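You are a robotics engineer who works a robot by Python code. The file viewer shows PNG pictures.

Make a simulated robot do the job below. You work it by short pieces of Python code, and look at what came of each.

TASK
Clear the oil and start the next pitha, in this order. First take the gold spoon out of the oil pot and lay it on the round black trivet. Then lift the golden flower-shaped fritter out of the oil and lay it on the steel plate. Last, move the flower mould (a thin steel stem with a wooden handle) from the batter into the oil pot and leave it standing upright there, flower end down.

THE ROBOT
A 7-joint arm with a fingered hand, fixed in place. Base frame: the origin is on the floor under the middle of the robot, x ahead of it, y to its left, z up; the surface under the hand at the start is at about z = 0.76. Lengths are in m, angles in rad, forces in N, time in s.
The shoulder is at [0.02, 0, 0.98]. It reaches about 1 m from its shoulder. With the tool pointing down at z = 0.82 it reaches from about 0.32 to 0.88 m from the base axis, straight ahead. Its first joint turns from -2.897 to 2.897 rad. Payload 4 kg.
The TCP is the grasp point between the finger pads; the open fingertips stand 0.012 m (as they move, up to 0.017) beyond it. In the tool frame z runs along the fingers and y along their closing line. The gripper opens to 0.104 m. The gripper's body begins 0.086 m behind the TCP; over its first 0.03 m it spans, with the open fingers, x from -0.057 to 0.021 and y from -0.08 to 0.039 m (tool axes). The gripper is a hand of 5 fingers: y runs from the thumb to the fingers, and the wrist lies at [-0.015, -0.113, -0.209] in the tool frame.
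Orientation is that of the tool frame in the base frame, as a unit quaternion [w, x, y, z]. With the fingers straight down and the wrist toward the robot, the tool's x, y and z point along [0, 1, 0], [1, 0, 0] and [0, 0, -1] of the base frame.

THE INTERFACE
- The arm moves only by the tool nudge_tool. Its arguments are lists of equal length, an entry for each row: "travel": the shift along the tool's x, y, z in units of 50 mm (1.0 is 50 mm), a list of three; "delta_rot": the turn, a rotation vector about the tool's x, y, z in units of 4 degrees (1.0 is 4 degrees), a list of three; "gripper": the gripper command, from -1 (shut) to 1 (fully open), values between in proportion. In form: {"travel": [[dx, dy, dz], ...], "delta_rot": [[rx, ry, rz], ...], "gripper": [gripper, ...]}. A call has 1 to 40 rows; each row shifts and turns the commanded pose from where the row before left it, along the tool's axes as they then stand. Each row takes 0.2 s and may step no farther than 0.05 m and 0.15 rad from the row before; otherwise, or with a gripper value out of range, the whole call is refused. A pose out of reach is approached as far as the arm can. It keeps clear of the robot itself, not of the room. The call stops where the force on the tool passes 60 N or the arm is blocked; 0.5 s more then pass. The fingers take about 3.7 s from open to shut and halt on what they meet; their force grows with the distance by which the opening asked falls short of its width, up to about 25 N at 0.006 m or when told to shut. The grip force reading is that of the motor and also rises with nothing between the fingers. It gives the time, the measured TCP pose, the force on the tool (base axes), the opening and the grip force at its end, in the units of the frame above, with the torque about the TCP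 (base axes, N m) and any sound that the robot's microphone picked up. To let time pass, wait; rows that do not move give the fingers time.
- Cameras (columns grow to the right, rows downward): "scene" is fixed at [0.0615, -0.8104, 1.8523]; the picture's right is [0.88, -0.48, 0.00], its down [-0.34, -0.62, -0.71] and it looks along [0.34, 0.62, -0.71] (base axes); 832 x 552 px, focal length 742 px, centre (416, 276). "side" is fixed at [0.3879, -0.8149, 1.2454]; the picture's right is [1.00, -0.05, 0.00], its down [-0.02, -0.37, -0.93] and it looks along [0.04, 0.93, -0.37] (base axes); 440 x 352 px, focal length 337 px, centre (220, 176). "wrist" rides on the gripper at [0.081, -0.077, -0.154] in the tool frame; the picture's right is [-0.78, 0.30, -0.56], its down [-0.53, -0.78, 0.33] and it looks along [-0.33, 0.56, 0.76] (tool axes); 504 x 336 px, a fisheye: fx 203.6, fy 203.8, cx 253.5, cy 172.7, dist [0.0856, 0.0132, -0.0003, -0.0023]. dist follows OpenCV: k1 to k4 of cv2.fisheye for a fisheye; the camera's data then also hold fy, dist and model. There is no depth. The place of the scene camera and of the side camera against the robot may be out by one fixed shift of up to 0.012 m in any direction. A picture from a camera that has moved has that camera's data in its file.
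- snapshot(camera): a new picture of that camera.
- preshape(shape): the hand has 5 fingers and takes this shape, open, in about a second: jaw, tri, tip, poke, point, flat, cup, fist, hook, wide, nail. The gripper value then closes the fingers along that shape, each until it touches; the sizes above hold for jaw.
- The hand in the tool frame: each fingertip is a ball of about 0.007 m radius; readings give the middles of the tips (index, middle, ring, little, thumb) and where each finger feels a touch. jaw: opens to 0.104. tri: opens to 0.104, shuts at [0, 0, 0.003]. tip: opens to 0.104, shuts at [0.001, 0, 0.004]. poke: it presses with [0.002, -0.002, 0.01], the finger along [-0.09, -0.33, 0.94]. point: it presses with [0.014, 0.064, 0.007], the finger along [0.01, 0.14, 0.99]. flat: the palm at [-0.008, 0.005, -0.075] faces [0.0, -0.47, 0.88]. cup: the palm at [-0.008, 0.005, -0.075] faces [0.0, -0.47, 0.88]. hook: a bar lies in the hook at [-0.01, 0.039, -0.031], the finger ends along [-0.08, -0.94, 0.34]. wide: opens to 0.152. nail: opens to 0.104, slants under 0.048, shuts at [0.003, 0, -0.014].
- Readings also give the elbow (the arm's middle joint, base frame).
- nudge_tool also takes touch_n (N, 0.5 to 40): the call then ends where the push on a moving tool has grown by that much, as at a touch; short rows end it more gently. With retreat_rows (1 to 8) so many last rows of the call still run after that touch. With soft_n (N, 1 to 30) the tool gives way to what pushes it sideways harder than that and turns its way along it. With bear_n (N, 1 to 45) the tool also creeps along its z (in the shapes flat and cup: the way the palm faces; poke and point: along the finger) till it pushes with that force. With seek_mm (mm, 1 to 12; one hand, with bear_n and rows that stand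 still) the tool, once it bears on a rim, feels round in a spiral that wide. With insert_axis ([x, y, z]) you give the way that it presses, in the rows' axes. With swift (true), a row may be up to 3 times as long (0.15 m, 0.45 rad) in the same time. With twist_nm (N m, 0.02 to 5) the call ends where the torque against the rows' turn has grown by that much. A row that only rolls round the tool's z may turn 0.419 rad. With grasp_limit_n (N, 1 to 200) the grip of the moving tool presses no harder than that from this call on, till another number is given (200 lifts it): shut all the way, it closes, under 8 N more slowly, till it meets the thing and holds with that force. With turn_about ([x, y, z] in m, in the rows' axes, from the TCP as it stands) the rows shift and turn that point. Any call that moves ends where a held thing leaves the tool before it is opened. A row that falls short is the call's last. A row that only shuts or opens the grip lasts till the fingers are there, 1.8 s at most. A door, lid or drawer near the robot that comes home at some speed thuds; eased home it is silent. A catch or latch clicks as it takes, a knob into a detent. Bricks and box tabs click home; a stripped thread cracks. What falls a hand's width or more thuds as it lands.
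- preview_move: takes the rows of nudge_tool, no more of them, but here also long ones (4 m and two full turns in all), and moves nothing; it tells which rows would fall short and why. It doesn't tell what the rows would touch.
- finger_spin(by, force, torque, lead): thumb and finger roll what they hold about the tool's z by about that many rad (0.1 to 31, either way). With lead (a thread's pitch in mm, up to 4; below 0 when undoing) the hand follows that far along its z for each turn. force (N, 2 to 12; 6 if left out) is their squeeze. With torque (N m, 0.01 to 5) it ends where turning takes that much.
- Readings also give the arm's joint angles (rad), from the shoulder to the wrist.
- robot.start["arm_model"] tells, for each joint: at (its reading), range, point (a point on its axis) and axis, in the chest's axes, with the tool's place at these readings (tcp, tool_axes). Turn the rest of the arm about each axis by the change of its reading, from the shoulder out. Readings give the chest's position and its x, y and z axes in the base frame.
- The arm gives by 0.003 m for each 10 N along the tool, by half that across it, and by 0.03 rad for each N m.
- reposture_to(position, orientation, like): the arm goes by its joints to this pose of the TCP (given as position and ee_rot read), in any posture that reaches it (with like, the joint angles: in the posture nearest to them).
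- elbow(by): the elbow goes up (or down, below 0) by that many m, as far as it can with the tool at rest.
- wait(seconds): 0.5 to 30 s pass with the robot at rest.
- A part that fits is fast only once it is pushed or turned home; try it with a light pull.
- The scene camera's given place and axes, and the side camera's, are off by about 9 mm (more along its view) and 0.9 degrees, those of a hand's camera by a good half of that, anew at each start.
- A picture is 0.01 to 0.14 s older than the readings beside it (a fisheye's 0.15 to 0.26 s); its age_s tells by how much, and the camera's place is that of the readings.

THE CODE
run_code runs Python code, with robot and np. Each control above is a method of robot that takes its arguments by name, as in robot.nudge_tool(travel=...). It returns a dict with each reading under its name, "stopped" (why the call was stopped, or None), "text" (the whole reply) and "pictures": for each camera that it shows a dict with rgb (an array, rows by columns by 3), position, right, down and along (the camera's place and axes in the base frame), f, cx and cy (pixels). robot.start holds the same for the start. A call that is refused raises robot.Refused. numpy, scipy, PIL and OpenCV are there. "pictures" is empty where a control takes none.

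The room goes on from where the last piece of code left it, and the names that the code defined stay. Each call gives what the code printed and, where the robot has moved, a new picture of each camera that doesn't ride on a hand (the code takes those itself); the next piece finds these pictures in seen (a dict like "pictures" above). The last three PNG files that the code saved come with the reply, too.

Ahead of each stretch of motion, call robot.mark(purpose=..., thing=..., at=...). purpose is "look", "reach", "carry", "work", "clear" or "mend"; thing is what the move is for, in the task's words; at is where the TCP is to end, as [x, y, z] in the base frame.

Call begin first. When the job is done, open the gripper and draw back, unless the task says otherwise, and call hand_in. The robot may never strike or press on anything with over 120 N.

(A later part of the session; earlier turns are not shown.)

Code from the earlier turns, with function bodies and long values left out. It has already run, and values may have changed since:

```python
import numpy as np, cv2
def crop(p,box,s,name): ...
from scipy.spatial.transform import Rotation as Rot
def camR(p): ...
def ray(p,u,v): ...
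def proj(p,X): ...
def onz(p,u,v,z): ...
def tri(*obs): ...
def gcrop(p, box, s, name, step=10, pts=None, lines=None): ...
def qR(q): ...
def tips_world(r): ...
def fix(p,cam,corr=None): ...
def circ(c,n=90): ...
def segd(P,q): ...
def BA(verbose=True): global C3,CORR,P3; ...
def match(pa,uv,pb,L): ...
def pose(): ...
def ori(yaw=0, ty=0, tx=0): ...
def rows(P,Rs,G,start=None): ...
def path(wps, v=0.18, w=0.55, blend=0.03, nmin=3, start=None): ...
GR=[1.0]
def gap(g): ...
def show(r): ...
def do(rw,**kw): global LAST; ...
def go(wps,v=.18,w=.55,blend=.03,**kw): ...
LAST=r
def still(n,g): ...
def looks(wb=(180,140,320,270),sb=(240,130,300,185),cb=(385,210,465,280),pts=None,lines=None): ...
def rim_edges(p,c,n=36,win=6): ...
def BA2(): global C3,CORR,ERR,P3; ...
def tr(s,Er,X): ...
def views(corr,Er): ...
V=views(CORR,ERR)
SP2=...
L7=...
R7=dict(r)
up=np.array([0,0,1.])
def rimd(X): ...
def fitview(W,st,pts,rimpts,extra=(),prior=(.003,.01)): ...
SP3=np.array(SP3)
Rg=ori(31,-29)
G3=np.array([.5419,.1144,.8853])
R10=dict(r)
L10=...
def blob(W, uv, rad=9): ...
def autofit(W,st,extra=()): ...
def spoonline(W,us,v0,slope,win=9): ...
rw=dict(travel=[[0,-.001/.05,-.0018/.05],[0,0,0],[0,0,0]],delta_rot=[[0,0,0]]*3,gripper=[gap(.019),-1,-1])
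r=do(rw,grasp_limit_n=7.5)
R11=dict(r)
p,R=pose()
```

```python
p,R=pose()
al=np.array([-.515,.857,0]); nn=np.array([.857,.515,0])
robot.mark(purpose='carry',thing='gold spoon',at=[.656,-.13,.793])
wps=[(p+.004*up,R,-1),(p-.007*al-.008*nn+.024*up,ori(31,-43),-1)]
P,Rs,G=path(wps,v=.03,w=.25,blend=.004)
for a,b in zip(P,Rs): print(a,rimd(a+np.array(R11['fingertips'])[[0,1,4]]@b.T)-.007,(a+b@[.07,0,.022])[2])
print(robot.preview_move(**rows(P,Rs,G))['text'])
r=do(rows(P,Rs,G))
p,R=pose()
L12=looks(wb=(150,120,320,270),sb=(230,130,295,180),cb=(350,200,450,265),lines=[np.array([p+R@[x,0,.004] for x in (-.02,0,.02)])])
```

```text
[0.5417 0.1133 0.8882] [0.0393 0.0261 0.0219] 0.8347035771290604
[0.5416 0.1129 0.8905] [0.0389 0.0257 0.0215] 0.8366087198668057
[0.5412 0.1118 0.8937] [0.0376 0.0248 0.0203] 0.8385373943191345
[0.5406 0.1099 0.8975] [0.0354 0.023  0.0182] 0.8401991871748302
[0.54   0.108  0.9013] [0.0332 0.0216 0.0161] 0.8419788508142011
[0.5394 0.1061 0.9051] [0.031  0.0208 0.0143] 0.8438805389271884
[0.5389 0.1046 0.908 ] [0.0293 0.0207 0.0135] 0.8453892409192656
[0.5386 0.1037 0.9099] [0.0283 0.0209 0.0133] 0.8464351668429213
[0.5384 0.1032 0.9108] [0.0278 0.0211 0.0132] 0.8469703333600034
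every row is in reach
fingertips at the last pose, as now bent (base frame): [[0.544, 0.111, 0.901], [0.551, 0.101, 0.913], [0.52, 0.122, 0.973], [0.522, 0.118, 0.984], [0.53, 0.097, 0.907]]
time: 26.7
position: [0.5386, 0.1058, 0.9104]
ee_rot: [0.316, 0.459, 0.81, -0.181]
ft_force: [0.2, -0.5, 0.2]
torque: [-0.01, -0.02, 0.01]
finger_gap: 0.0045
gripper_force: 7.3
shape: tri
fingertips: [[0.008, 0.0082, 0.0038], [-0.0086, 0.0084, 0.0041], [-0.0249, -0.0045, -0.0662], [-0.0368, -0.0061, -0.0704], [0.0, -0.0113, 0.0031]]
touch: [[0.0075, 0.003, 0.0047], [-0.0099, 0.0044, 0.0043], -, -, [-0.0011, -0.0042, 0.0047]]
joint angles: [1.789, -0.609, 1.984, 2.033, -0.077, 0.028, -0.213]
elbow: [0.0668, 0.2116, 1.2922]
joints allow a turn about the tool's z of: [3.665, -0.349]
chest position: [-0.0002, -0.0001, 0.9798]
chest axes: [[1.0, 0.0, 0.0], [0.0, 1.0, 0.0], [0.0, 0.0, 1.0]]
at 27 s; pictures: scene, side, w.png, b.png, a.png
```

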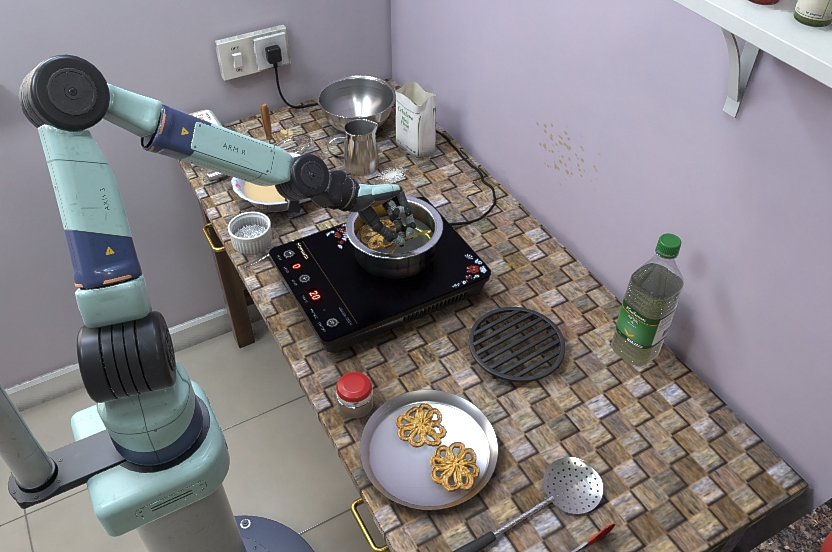

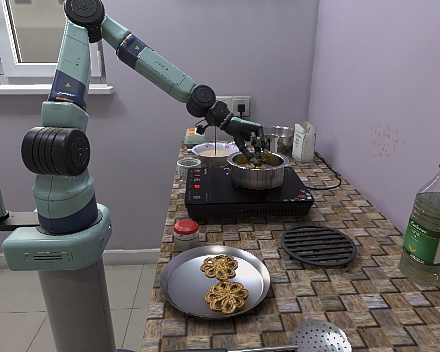

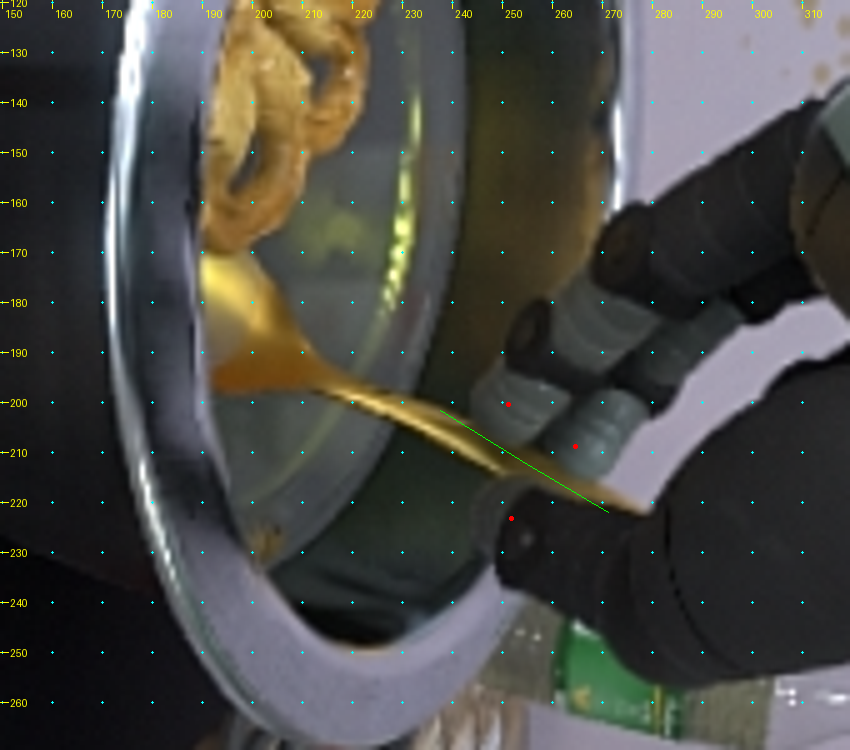

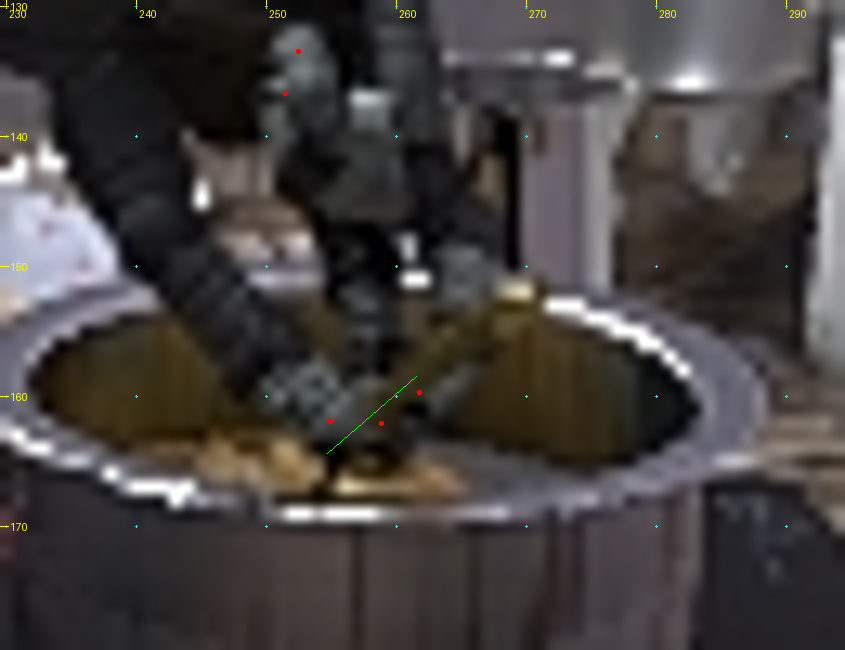

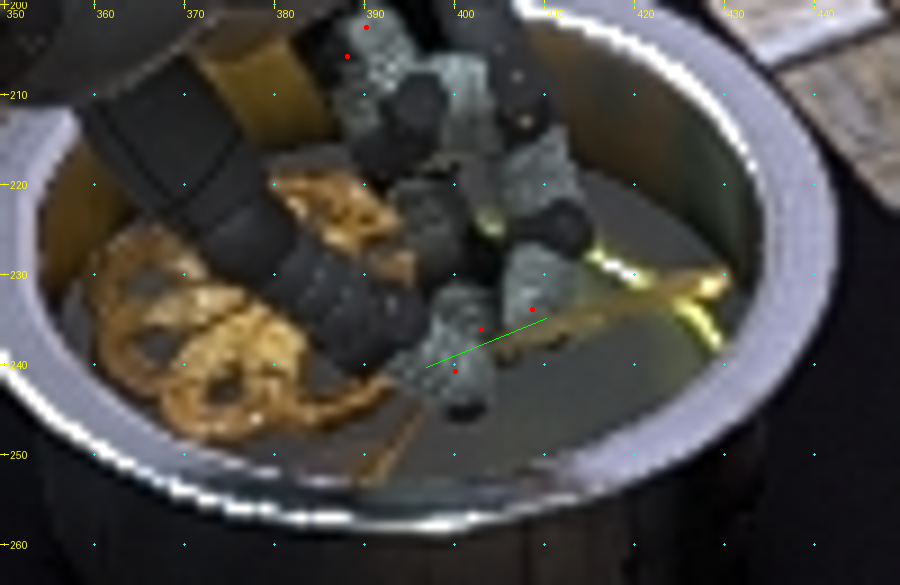

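```python
p,R=pose()
wps=[(p+.03*up,ori(30,-40),-1),(p+.07*up+[.003,-.008,0],ori(24,-22),-1)]
r=go(wps,v=.08,w=.45,blend=.015); R13=dict(r)
p,R=pose()
L13=looks(wb=(130,120,320,270),sb=(225,115,295,180),cb=(345,180,455,270),lines=[np.array([p+R@[x,0,.004] for x in (-.02,0,.02)])])
```

```text
time: 28.9
position: [0.5408, 0.0967, 0.9808]
ee_rot: [0.161, 0.533, 0.824, -0.103]
ft_force: [0.9, 0.3, 0.0]
torque: [-0.03, 0.0, -0.01]
finger_gap: 0.0045
gripper_force: 7.5
shape: tri
fingertips: [[0.008, 0.0082, 0.0038], [-0.0086, 0.0084, 0.0041], [-0.0249, -0.0045, -0.0662], [-0.0368, -0.0061, -0.0704], [0.0, -0.0113, 0.0031]]
touch: [[0.0078, 0.0027, 0.0065], [-0.0099, 0.0037, 0.0039], -, -, [-0.0008, -0.0049, 0.0046]]
joint angles: [2.073, -0.272, 2.22, 1.868, 0.066, 0.386, -0.358]
elbow: [0.0712, 0.0928, 1.3468]
joints allow a turn about the tool's z of: [3.491, -2.618]
chest position: [-0.0002, -0.0001, 0.9798]
chest axes: [[1.0, 0.0, 0.0], [0.0, 1.0, 0.0], [0.0, 0.0, 1.0]]
at 29 s; pictures: scene, side, w.png, b.png, a.png
```

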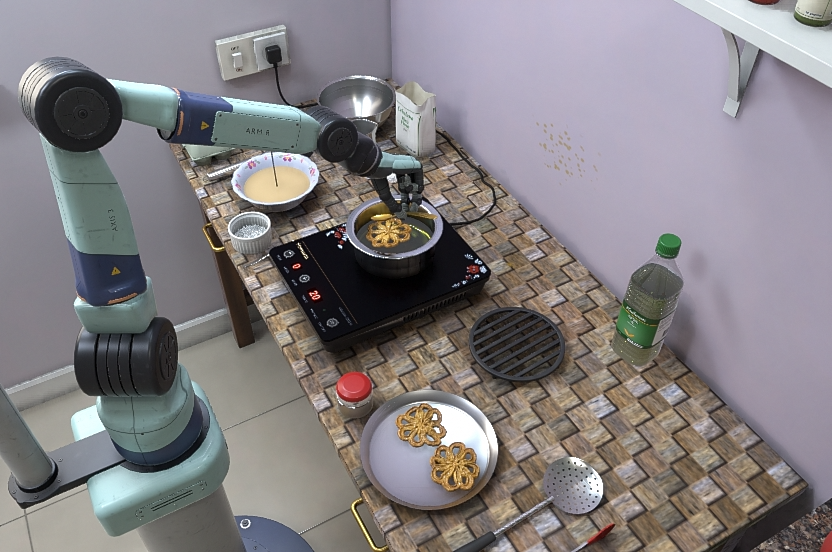

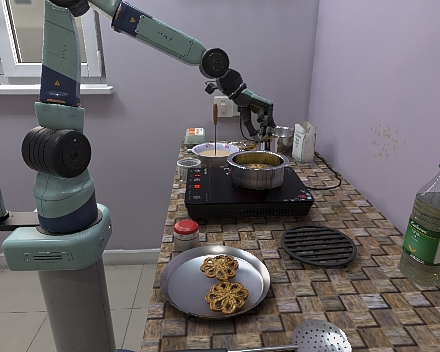

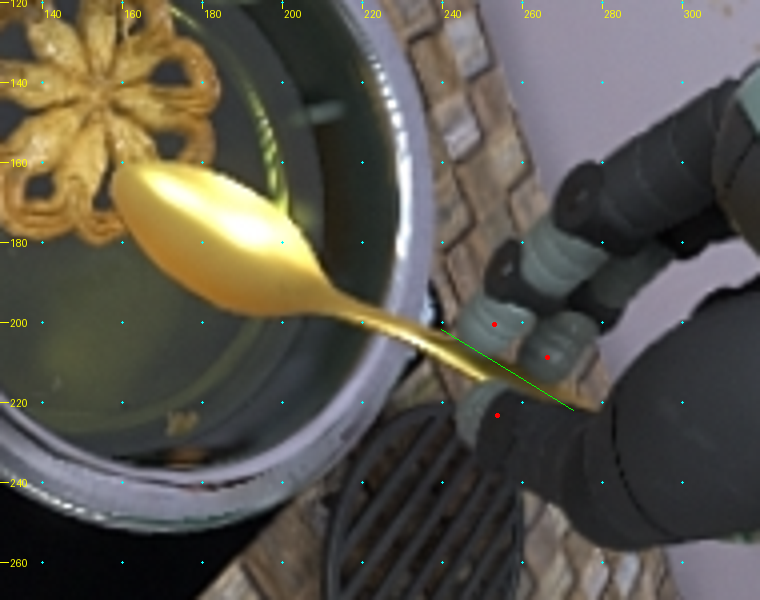

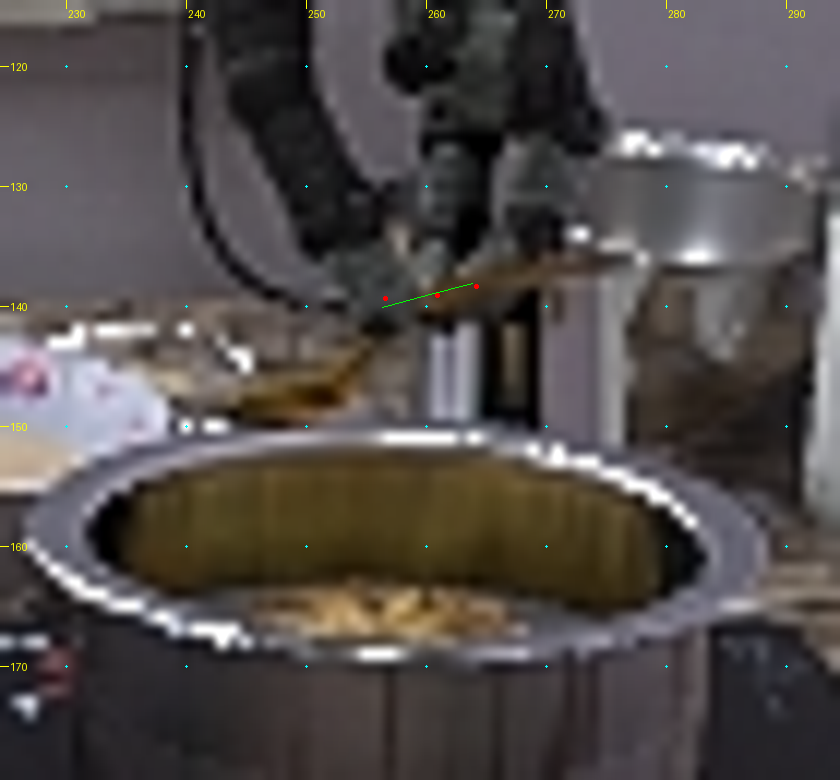

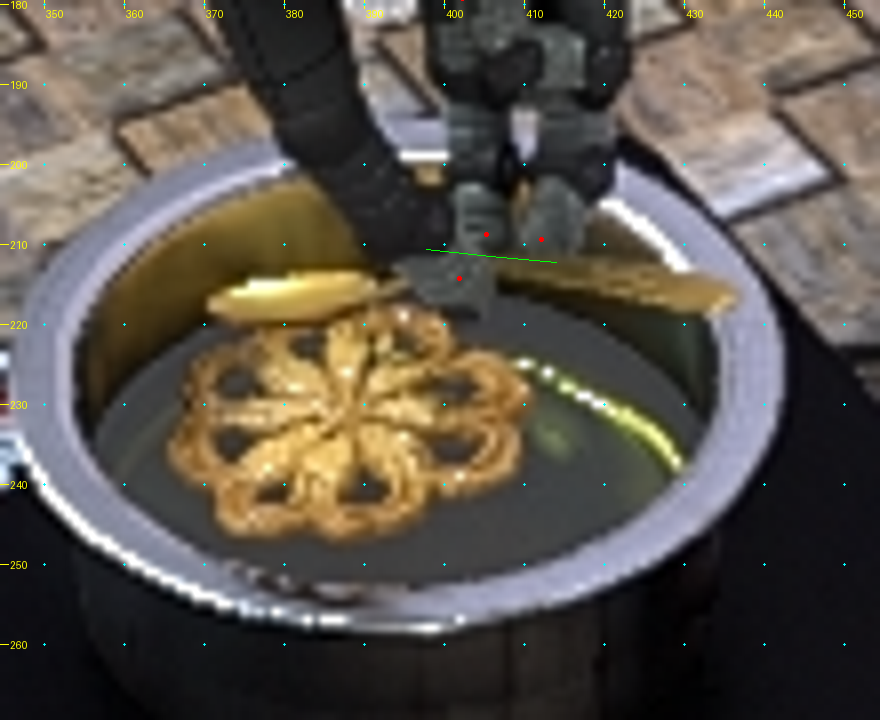

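```python
V13={c:fix(L13[c],c) for c in L13}
q,e=autofit(L13['wrist'],R13); pt=np.array(R13['position'])+e[:3]; Rr=Rot.from_rotvec(e[3:]).as_matrix()@qR(R13['ee_rot'])
for name,obs in {'tip':[(q,158.7,164),(V13['scene'],370.5,217.5)],'bowl':[(q,186,180),(V13['scene'],381.5,216.3),(V13['side'],248.5,147)],'end':[(V13['scene'],436.3,217),(V13['side'],274,136.5)]}.items():
    X,er=tri(*obs); print(name,X,er,Rr.T@(X-pt),proj(V13['side'],X))
for uv in [(250,149.8)]: print(Rr.T@(tri((V13['side'],*uv),(q,184,180))[0]-pt))
a=onz(V['sc'],482,360.3,.7736); b=onz(V['sc'],549,323.3,.7736); print(a,b,np.degrees(np.arctan2(*(b-a)[1::-1])))
print('fritter',tri((V13['scene'],387.3,231),(q,153.5,143)))
print('bottle',onz(V['sc'],636,345,.76), tri((V['sc'],669,240),(V['sd'],455,140)))
```

```text
{'leaf': (np.float64(60.98275862068966), np.float64(145.74137931034483)), 'sl': (np.float64(86.4090909090909), np.float64(99.72727272727273)), 'rfl': (np.float64(60.81818181818182), np.float64(133.0909090909091))} 24
err [ 0.0011 -0.0008 -0.0011 -0.017  -0.0031  0.0046] rms 0.6975471106260666
tip [0.5041 0.1677 0.9246] [0.0008, 0.0008] [ 0.096  -0.0045  0.0191] [[243.4437 149.3703]]
bowl [0.5159 0.1461 0.9381] [0.0012, 0.0005, 0.0008] [ 0.0682 -0.0027  0.0162] [[248.3115 147.1885]]
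end [0.5665 0.0299 1.0026] [0.0002, 0.0002] [-0.0737 -0.005   0.0064] [[274.0776 136.4536]]
[0.0688 0.0004 0.0253]
[ 0.5763 -0.1299  0.7736] [ 0.7374 -0.116   0.7736] 4.93273017075746
fritter (array([0.5463, 0.1844, 0.8587]), [0.0004, 0.0004])
bottle [ 0.8577 -0.2311  0.76  ] (array([ 0.82  , -0.2618,  1.0716]), [0.0055, 0.0055])
at 29 s; pictures: none, as the robot has not moved
```

```python
Rp=ori(9,6); Gp=np.array([.6562,-.1245,0])-Rp@[.011,-.003,.015]; Gp[2]=.7925; print(Gp)
robot.mark(purpose='carry',thing='gold spoon',at=Gp.tolist())
wps=[([.62,-.07,.955],ori(14,-3),-1),(Gp+.065*up,Rp,-1),(Gp+.011*up,Rp,-1)]
r=go(wps,v=.14,w=.4,blend=.035)
if not r['stopped']:
    p,R=pose()
    r=go([(p-[0,0,p[2]-.7905],R,-1)],v=.015,touch_n=1.2)
R14=dict(r)
L14=looks(wb=(110,90,340,290),sb=(270,195,365,275),cb=(455,285,580,390))
```

```text
[ 0.6611 -0.1364  0.7925]
time: 31.4
position: [0.6354, -0.0918, 0.9192]
ee_rot: [0.003, 0.627, 0.779, 0.002]
ft_force: [0.5, -0.9, -0.4]
torque: [-0.01, 0.02, 0.01]
finger_gap: 0.0
gripper_force: 2.8
shape: tri
fingertips: [[0.0082, 0.0032, 0.0043], [-0.0086, 0.003, 0.0031], [-0.0248, -0.0074, -0.056], [-0.0364, -0.0077, -0.0628], [0.0002, -0.005, 0.0036]]
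joint angles: [2.7, -0.789, 2.059, 1.546, 1.381, 0.956, -1.279]
elbow: [0.2633, 0.1133, 1.2498]
joints allow a turn about the tool's z of: [2.618, -0.873]
chest position: [-0.0002, -0.0001, 0.9798]
chest axes: [[1.0, 0.0, 0.0], [0.0, 1.0, 0.0], [0.0, 0.0, 1.0]]
heard: thud
stopped in row 11: the held thing left the tool; the commanded pose is now the measured one
at 32 s; pictures: scene, side, w.png, b.png, a.png
```

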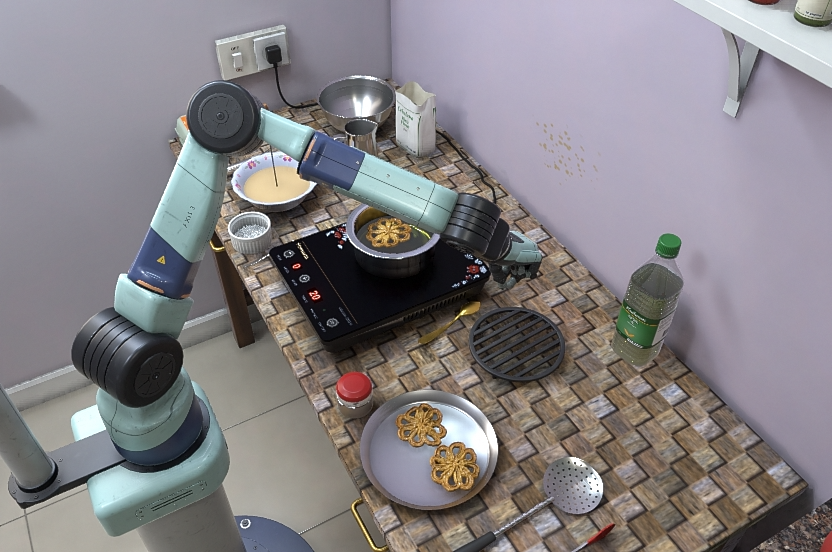

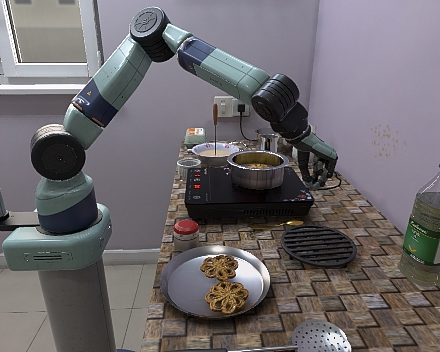

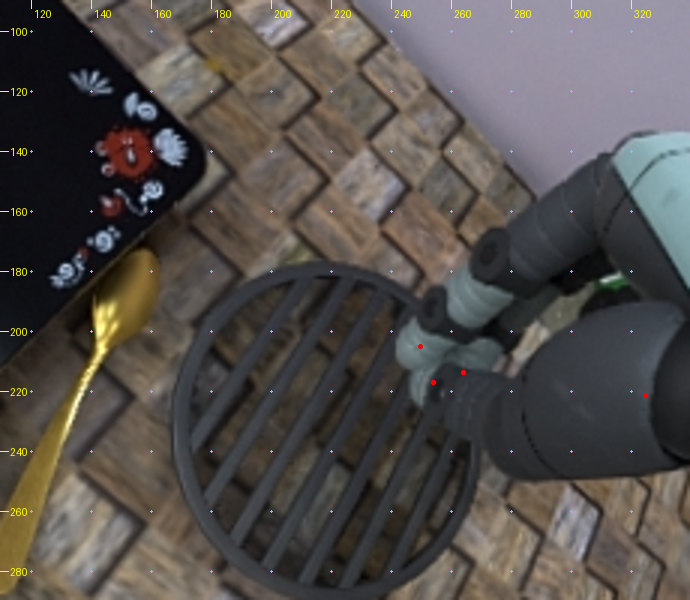

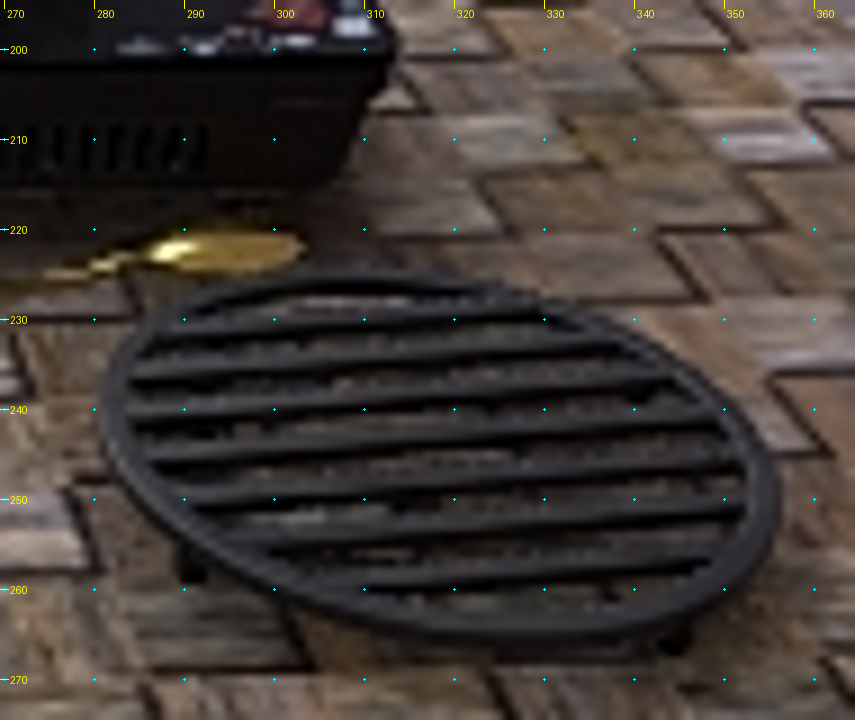

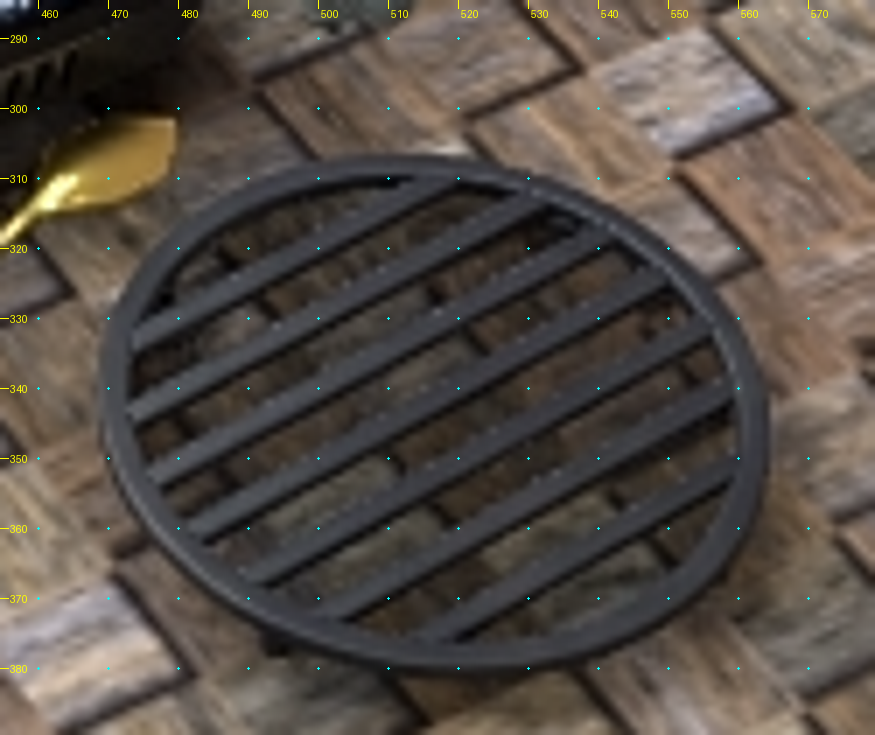

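```python
V14={c:fix(L14[c],c) for c in L14}
gcrop(V14['wrist'],(70,105,220,305),6,'w.png',pts=[P3['rf']],lines=[circ(C3['triv'])])
gcrop(V14['scene'],(400,275,500,355),11,'a.png')
gcrop(V14['side'],(225,195,315,245),13,'b.png')
```

```text
at 32 s; pictures: w.png, a.png, b.png
```

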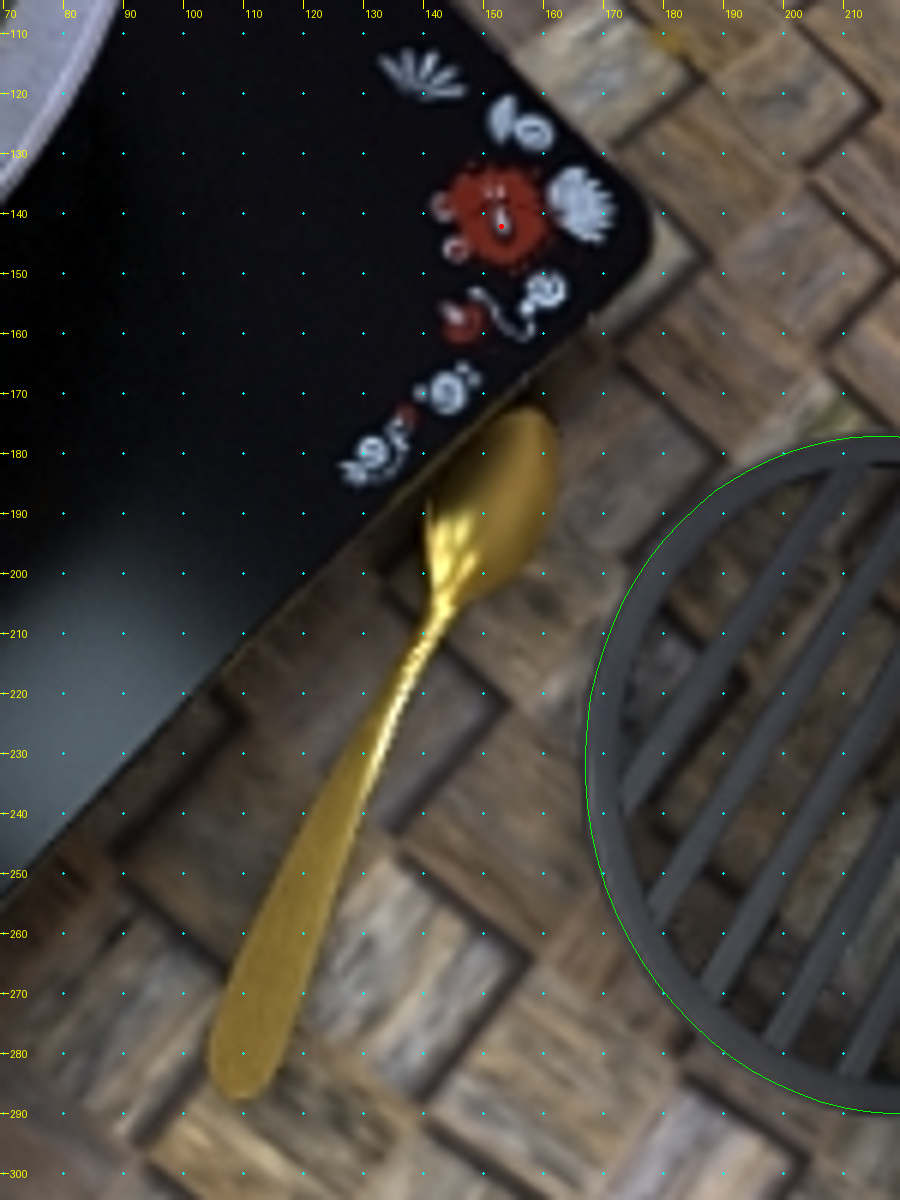

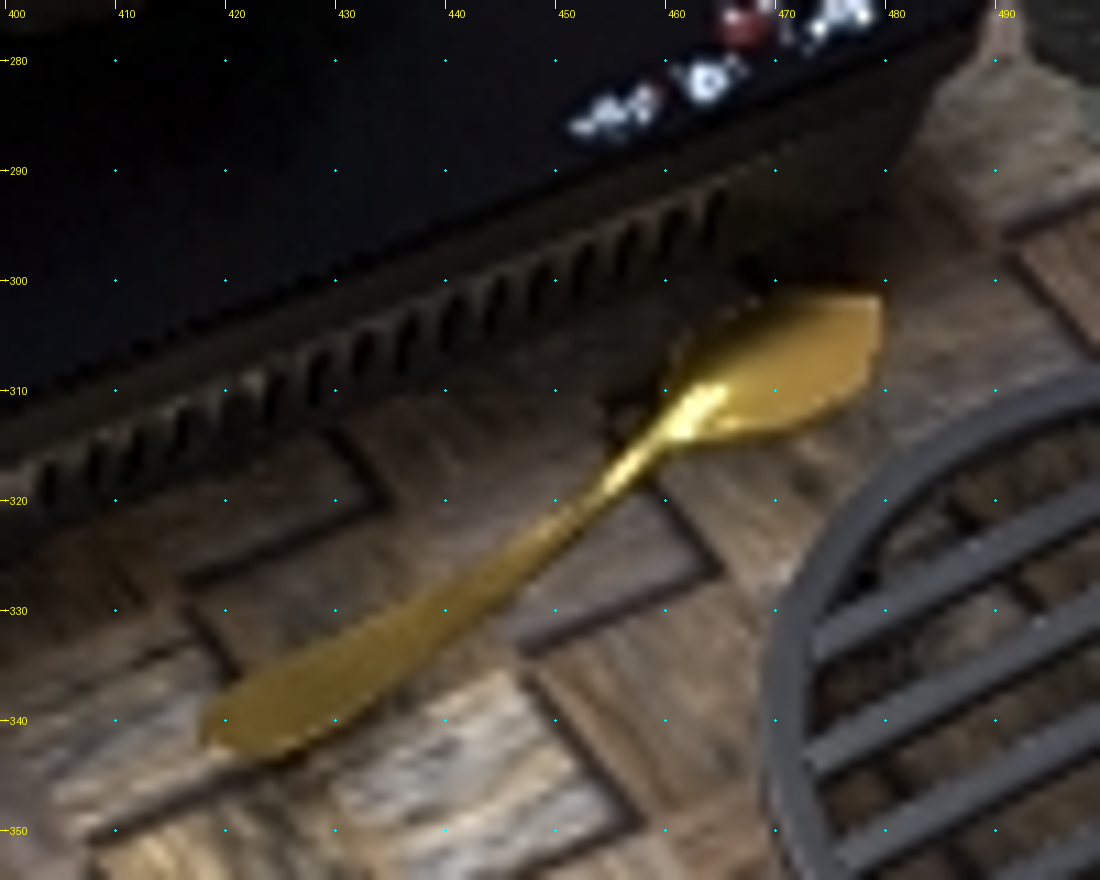

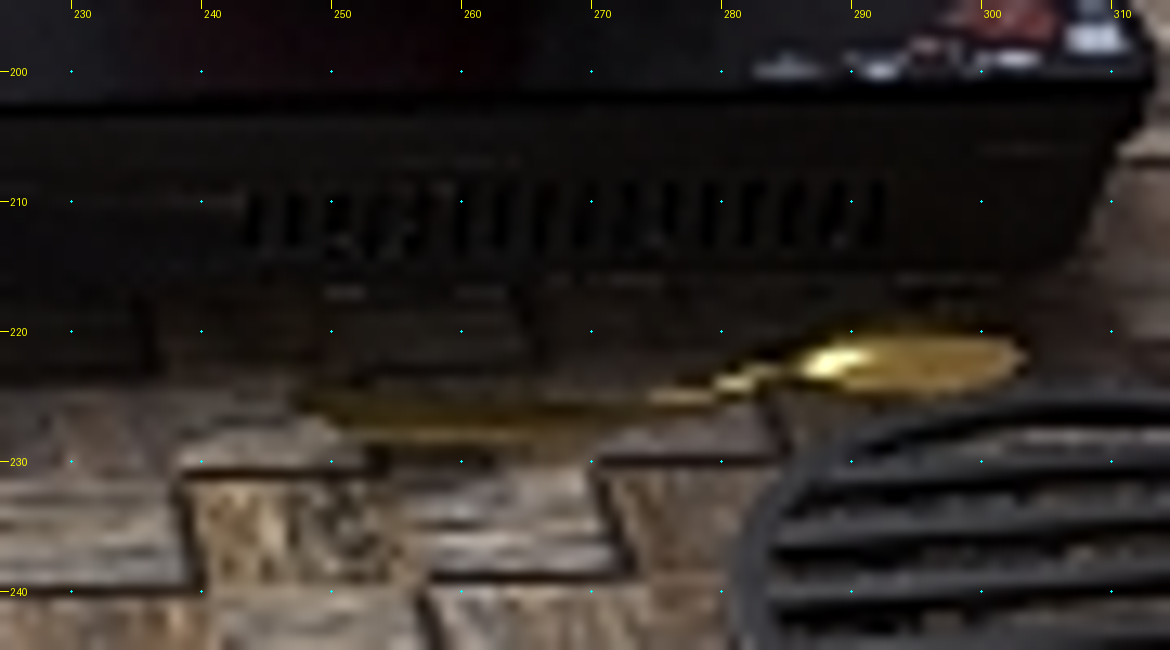

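```python
q14,e14=fitview(L14['wrist'],R14,{'rf':(152.3,140.5)},{'rim':rim_edges(V14['wrist'],C3['rim'],n=48,win=8),'triv':[(166.8,230),(215,176.7),(183,189),(185,277)]},prior=(.002,.007))
sc,sd=V14['scene'],V14['side']
print('tip',tri((q14,158,172.5),(sc,479.3,301.7),(sd,303.2,222)))
print('end',tri((q14,109,287),(sc,418,341.5),(sd,247.3,225.5)))
wl14=np.array([(158,172.5),(151,189),(143,206),(138,216),(132,229),(126,242),(120,255),(114,271),(109,287)])
SP4=[]
for uv in [(470,307),(460,314),(454,319),(448,324),(440,330),(432,335),(424,339.3)]:
    X,e,q=match(sc,uv,q14,wl14); SP4.append(X); print(uv,X,e,q,proj(sd,X))
SP4=np.array(SP4)
print('hob edge',[onz(q14,*uv,.825) for uv in [(70,255.5),(100,223),(130,193.5),(160,164.5),(178,143)]])
print([onz(sd,*uv,.825) for uv in [(230,202.3),(300,201)]])
print('table',tri((q14,153.5,222.5),(sc,464.5,326.3),(sd,284.3,229.7)),tri((q14,136,245),(sc,446.5,334.3),(sd,270,230)))
```

```text
err [ 0.     -0.0011 -0.0004 -0.0037 -0.0001  0.0002] rms 0.4266565471928397
tip (array([0.6613, 0.0116, 0.7544]), [0.0005, 0.0005, 0.0006])
end (array([ 0.4946, -0.042 ,  0.7804]), [0.0038, 0.0035, 0.0008])
(470, 307) [0.6325 0.0008 0.7636] 0.0002 [151.3684 188.1316] [[294.2843 221.4809]]
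(460, 314) [ 0.6025 -0.0096  0.769 ] 0.0001 [142.4737 207.0526] [[284.6994 221.933 ]]
(454, 319) [ 0.5863 -0.0143  0.768 ] 0.0001 [137.0526 218.0526] [[279.2456 223.2578]]
(448, 324) [ 0.5691 -0.02    0.7684] 0.0001 [131.3684 230.3684] [[273.477  224.3459]]
(440, 330) [ 0.5475 -0.0265  0.7695] 0.0001 [124.1053 246.1053] [[266.0897 225.4176]]
(432, 335) [ 0.5261 -0.0333  0.7739] 0.0001 [117.1579 262.5789] [[258.7256 225.495 ]]
(424, 339.3) [ 0.5039 -0.0417  0.7829] 0.0001 [110.5789 281.9474] [[251.0572 224.381 ]]
hob edge [array([0.5033, 0.0077, 0.825 ]), array([0.5476, 0.008 , 0.825 ]), array([0.5928, 0.0077, 0.825 ]), array([0.6436, 0.0085, 0.825 ]), array([0.6834, 0.0141, 0.825 ])]
[array([0.4513, 0.0074, 0.825 ]), array([0.6445, 0.0055, 0.825 ])]
table (array([ 0.5975, -0.035 ,  0.7602]), [0.001, 0.0005, 0.0014]) (array([ 0.5574, -0.0367,  0.7613]), [0.0016, 0.0011, 0.0007])
at 32 s; pictures: none, as the robot has not moved
```

```python
AM=robot.start['arm_model']
def fk(qj):
    T=np.eye(4); pts=[]
    for a,pnt,q0,q in zip(AM['axis'],AM['point'],AM['at'],qj):
        pts.append((T@np.r_[pnt,1])[:3]+[0,0,.98])
        Q=Rot.from_rotvec(np.array(a)/np.linalg.norm(a)*(q-q0)).as_matrix(); M=np.eye(4); M[:3,:3]=Q; M[:3,3]=pnt-Q@pnt; T=T@M
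    return np.array(pts),(T@np.r_[AM['tcp'],1])[:3]+[0,0,.98]
print(fk(LAST['joint angles']))
Rd=ori(-68,3,11); Hd=np.array([.512,-.038,.772])
for nm,v in dict(cam=[.081,-.077,-.154],wrist=[-.015,-.113,-.209],thj=[-.005,-.04,-.043],body=[0,-.08,-.1]).items(): print(nm,Hd+Rd@v)
wps=[(Hd-.11*Rd[:,2],Rd,gap(.028)),(Hd-.065*Rd[:,2],Rd,gap(.028))]
rw=rows(*path(wps,v=.15,w=.6)); print(len(rw['gripper']),robot.preview_move(**rw)['text'])
print(robot.preview_move(**rows([wps[0][0],Hd,np.array([.44,-.09,.772]),np.array([.505,-.062,.76]),np.array([.505,-.062,.80]),np.array([.656,-.125,.79])],[Rd,Rd,ori(-62),ori(-62,8),ori(-62,8),ori(-30,8)],[0]*6))['text'])
gcrop(V13['side'],(185,55,290,150),9,'b.png',pts=[L13['wrist']['position']])
gcrop(fix(L12['side'],'side'),(175,75,290,175),8,'a.png',pts=[L12['wrist']['position']])
```

```text
(array([[ 0.02  ,  0.    ,  0.79  ],
       [ 0.02  ,  0.    ,  0.98  ],
       [ 0.0931,  0.0345,  1.0603],
       [ 0.2638,  0.1152,  1.2478],
       [ 0.3479,  0.0363,  1.2094],
       [ 0.5267, -0.1316,  1.128 ],
       [ 0.5682, -0.1225,  1.0724]]), array([ 0.6358, -0.0923,  0.9196]))
cam [0.5616 0.0319 0.9419]
wrist [0.4605 0.0178 0.9976]
thj [ 0.4933 -0.012   0.8215]
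body [0.4842 0.0149 0.8853]
17 every row is in reach
fingertips at the last pose, as now bent (base frame): [[0.523, -0.05, 0.832], [0.507, -0.057, 0.832], [0.489, -0.066, 0.895], [0.479, -0.071, 0.9], [0.512, -0.046, 0.834]]
every row is in reach
fingertips at the last pose, as now bent (base frame): [[0.663, -0.118, 0.787], [0.655, -0.134, 0.786], [0.633, -0.15, 0.846], [0.628, -0.161, 0.85], [0.652, -0.122, 0.787]]
at 32 s; pictures: scene, side, b.png, a.png
```

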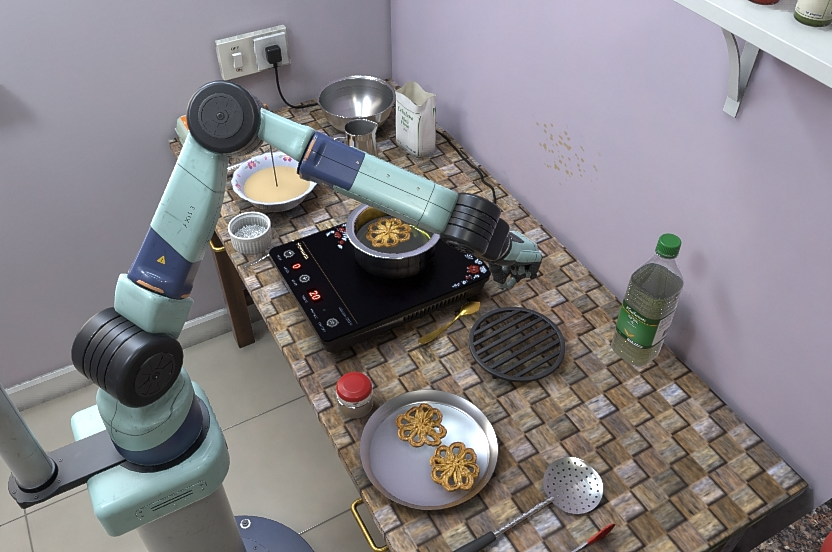

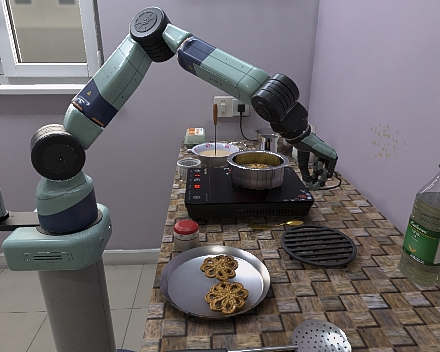

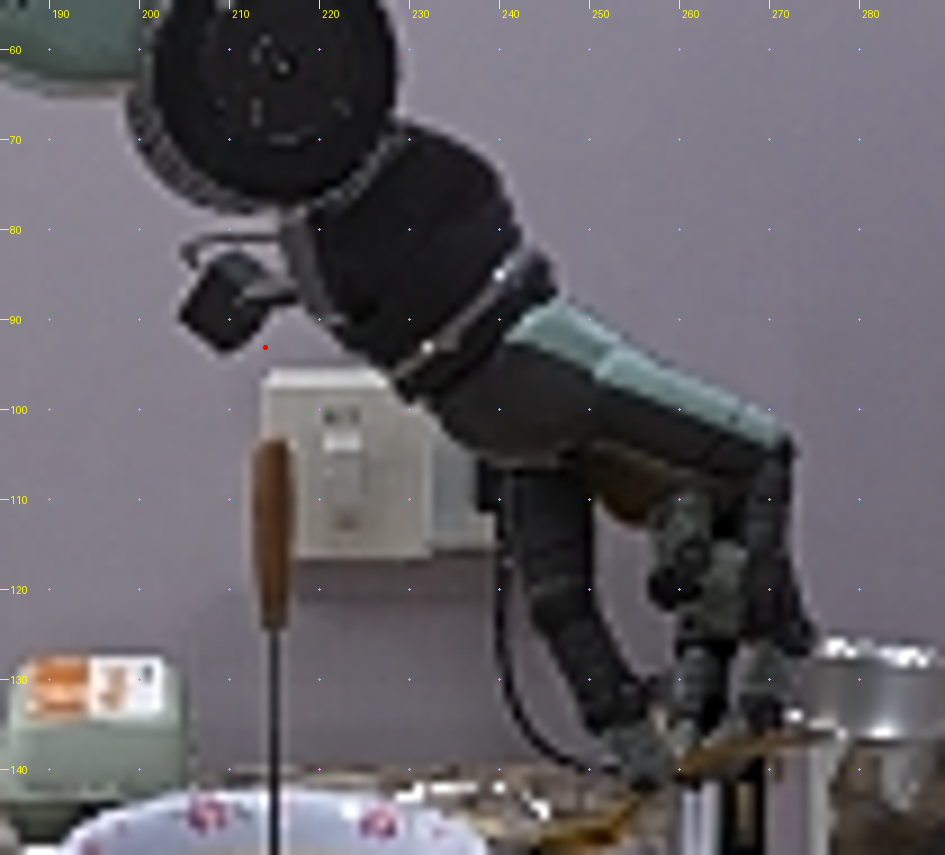

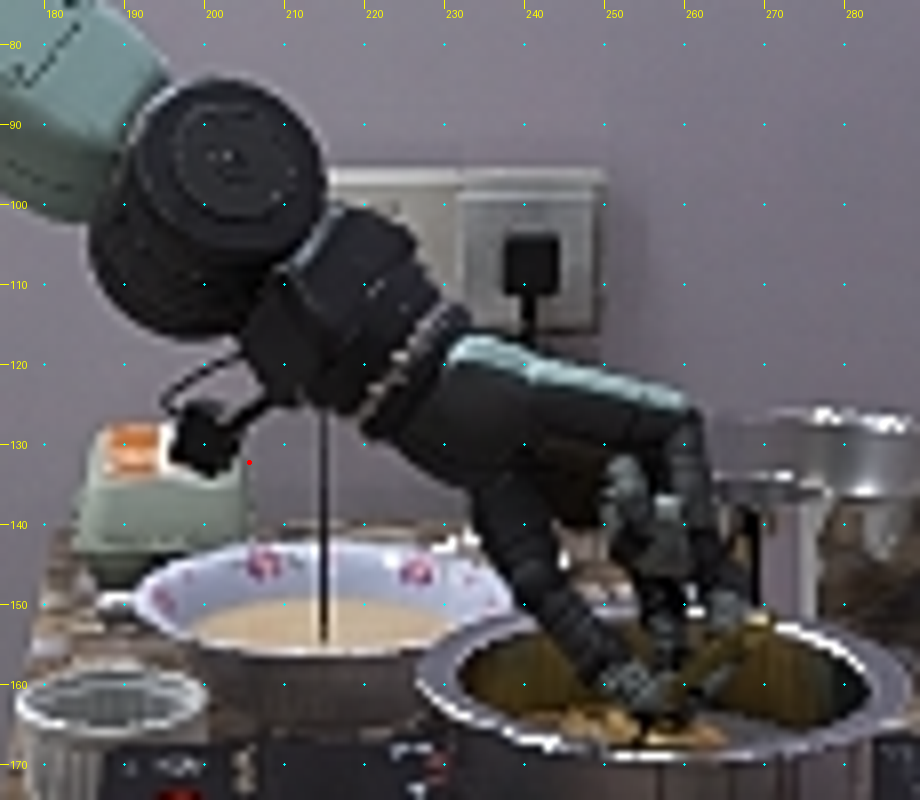

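```python
robot.mark(purpose='mend',thing='gold spoon',at=Hd.tolist())
r=robot.preshape(shape='nail'); LAST=r; GR[0]=1.; print(r['text'])
wps=[(Hd-.10*Rd[:,2],Rd,gap(.03)),(Hd-.065*Rd[:,2],Rd,gap(.028))]
r=go(wps,v=.15,w=.6); R15=dict(r)
L15=looks(wb=(130,110,330,290),sb=(215,150,305,240),cb=(385,245,495,355),pts=np.r_[tips_world(r),SP4])
```

```text
time: 32.8
position: [0.6353, -0.0917, 0.919]
ee_rot: [0.003, 0.627, 0.779, 0.003]
ft_force: [0.7, -0.2, 0.7]
torque: [0.02, 0.0, -0.02]
finger_gap: 0.0955
gripper_force: 0.0
shape: nail
fingertips: [[0.001, 0.053, 0.0038], [-0.0095, -0.0039, -0.0461], [-0.0248, -0.0071, -0.0574], [-0.0356, -0.0085, -0.0632], [0.0002, -0.0571, 0.0029]]
joint angles: [2.698, -0.789, 2.059, 1.548, 1.382, 0.955, -1.281]
elbow: [0.2633, 0.1133, 1.2498]
chest position: [-0.0002, -0.0001, 0.9798]
chest axes: [[1.0, 0.0, 0.0], [0.0, 1.0, 0.0], [0.0, 0.0, 1.0]]
time: 36.7
position: [0.5143, -0.0527, 0.8369]
ee_rot: [-0.1, 0.976, 0.193, 0.004]
ft_force: [-0.7, -0.2, 0.7]
torque: [0.03, 0.01, -0.02]
finger_gap: 0.0288
gripper_force: 0.0
shape: nail
fingertips: [[0.0014, 0.0212, -0.0135], [-0.0091, -0.0047, -0.047], [-0.0253, -0.0067, -0.0549], [-0.0358, -0.0079, -0.061], [0.0014, -0.0213, -0.0154]]
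joint angles: [2.18, -1.18, 1.627, 1.871, 1.096, 0.967, 0.37]
elbow: [0.2221, 0.2885, 1.1242]
joints allow a turn about the tool's z of: [2.269, -2.967]
chest position: [-0.0002, -0.0001, 0.9798]
chest axes: [[1.0, 0.0, 0.0], [0.0, 1.0, 0.0], [0.0, 0.0, 1.0]]
at 37 s; pictures: scene, side, w.png, b.png, a.png
```

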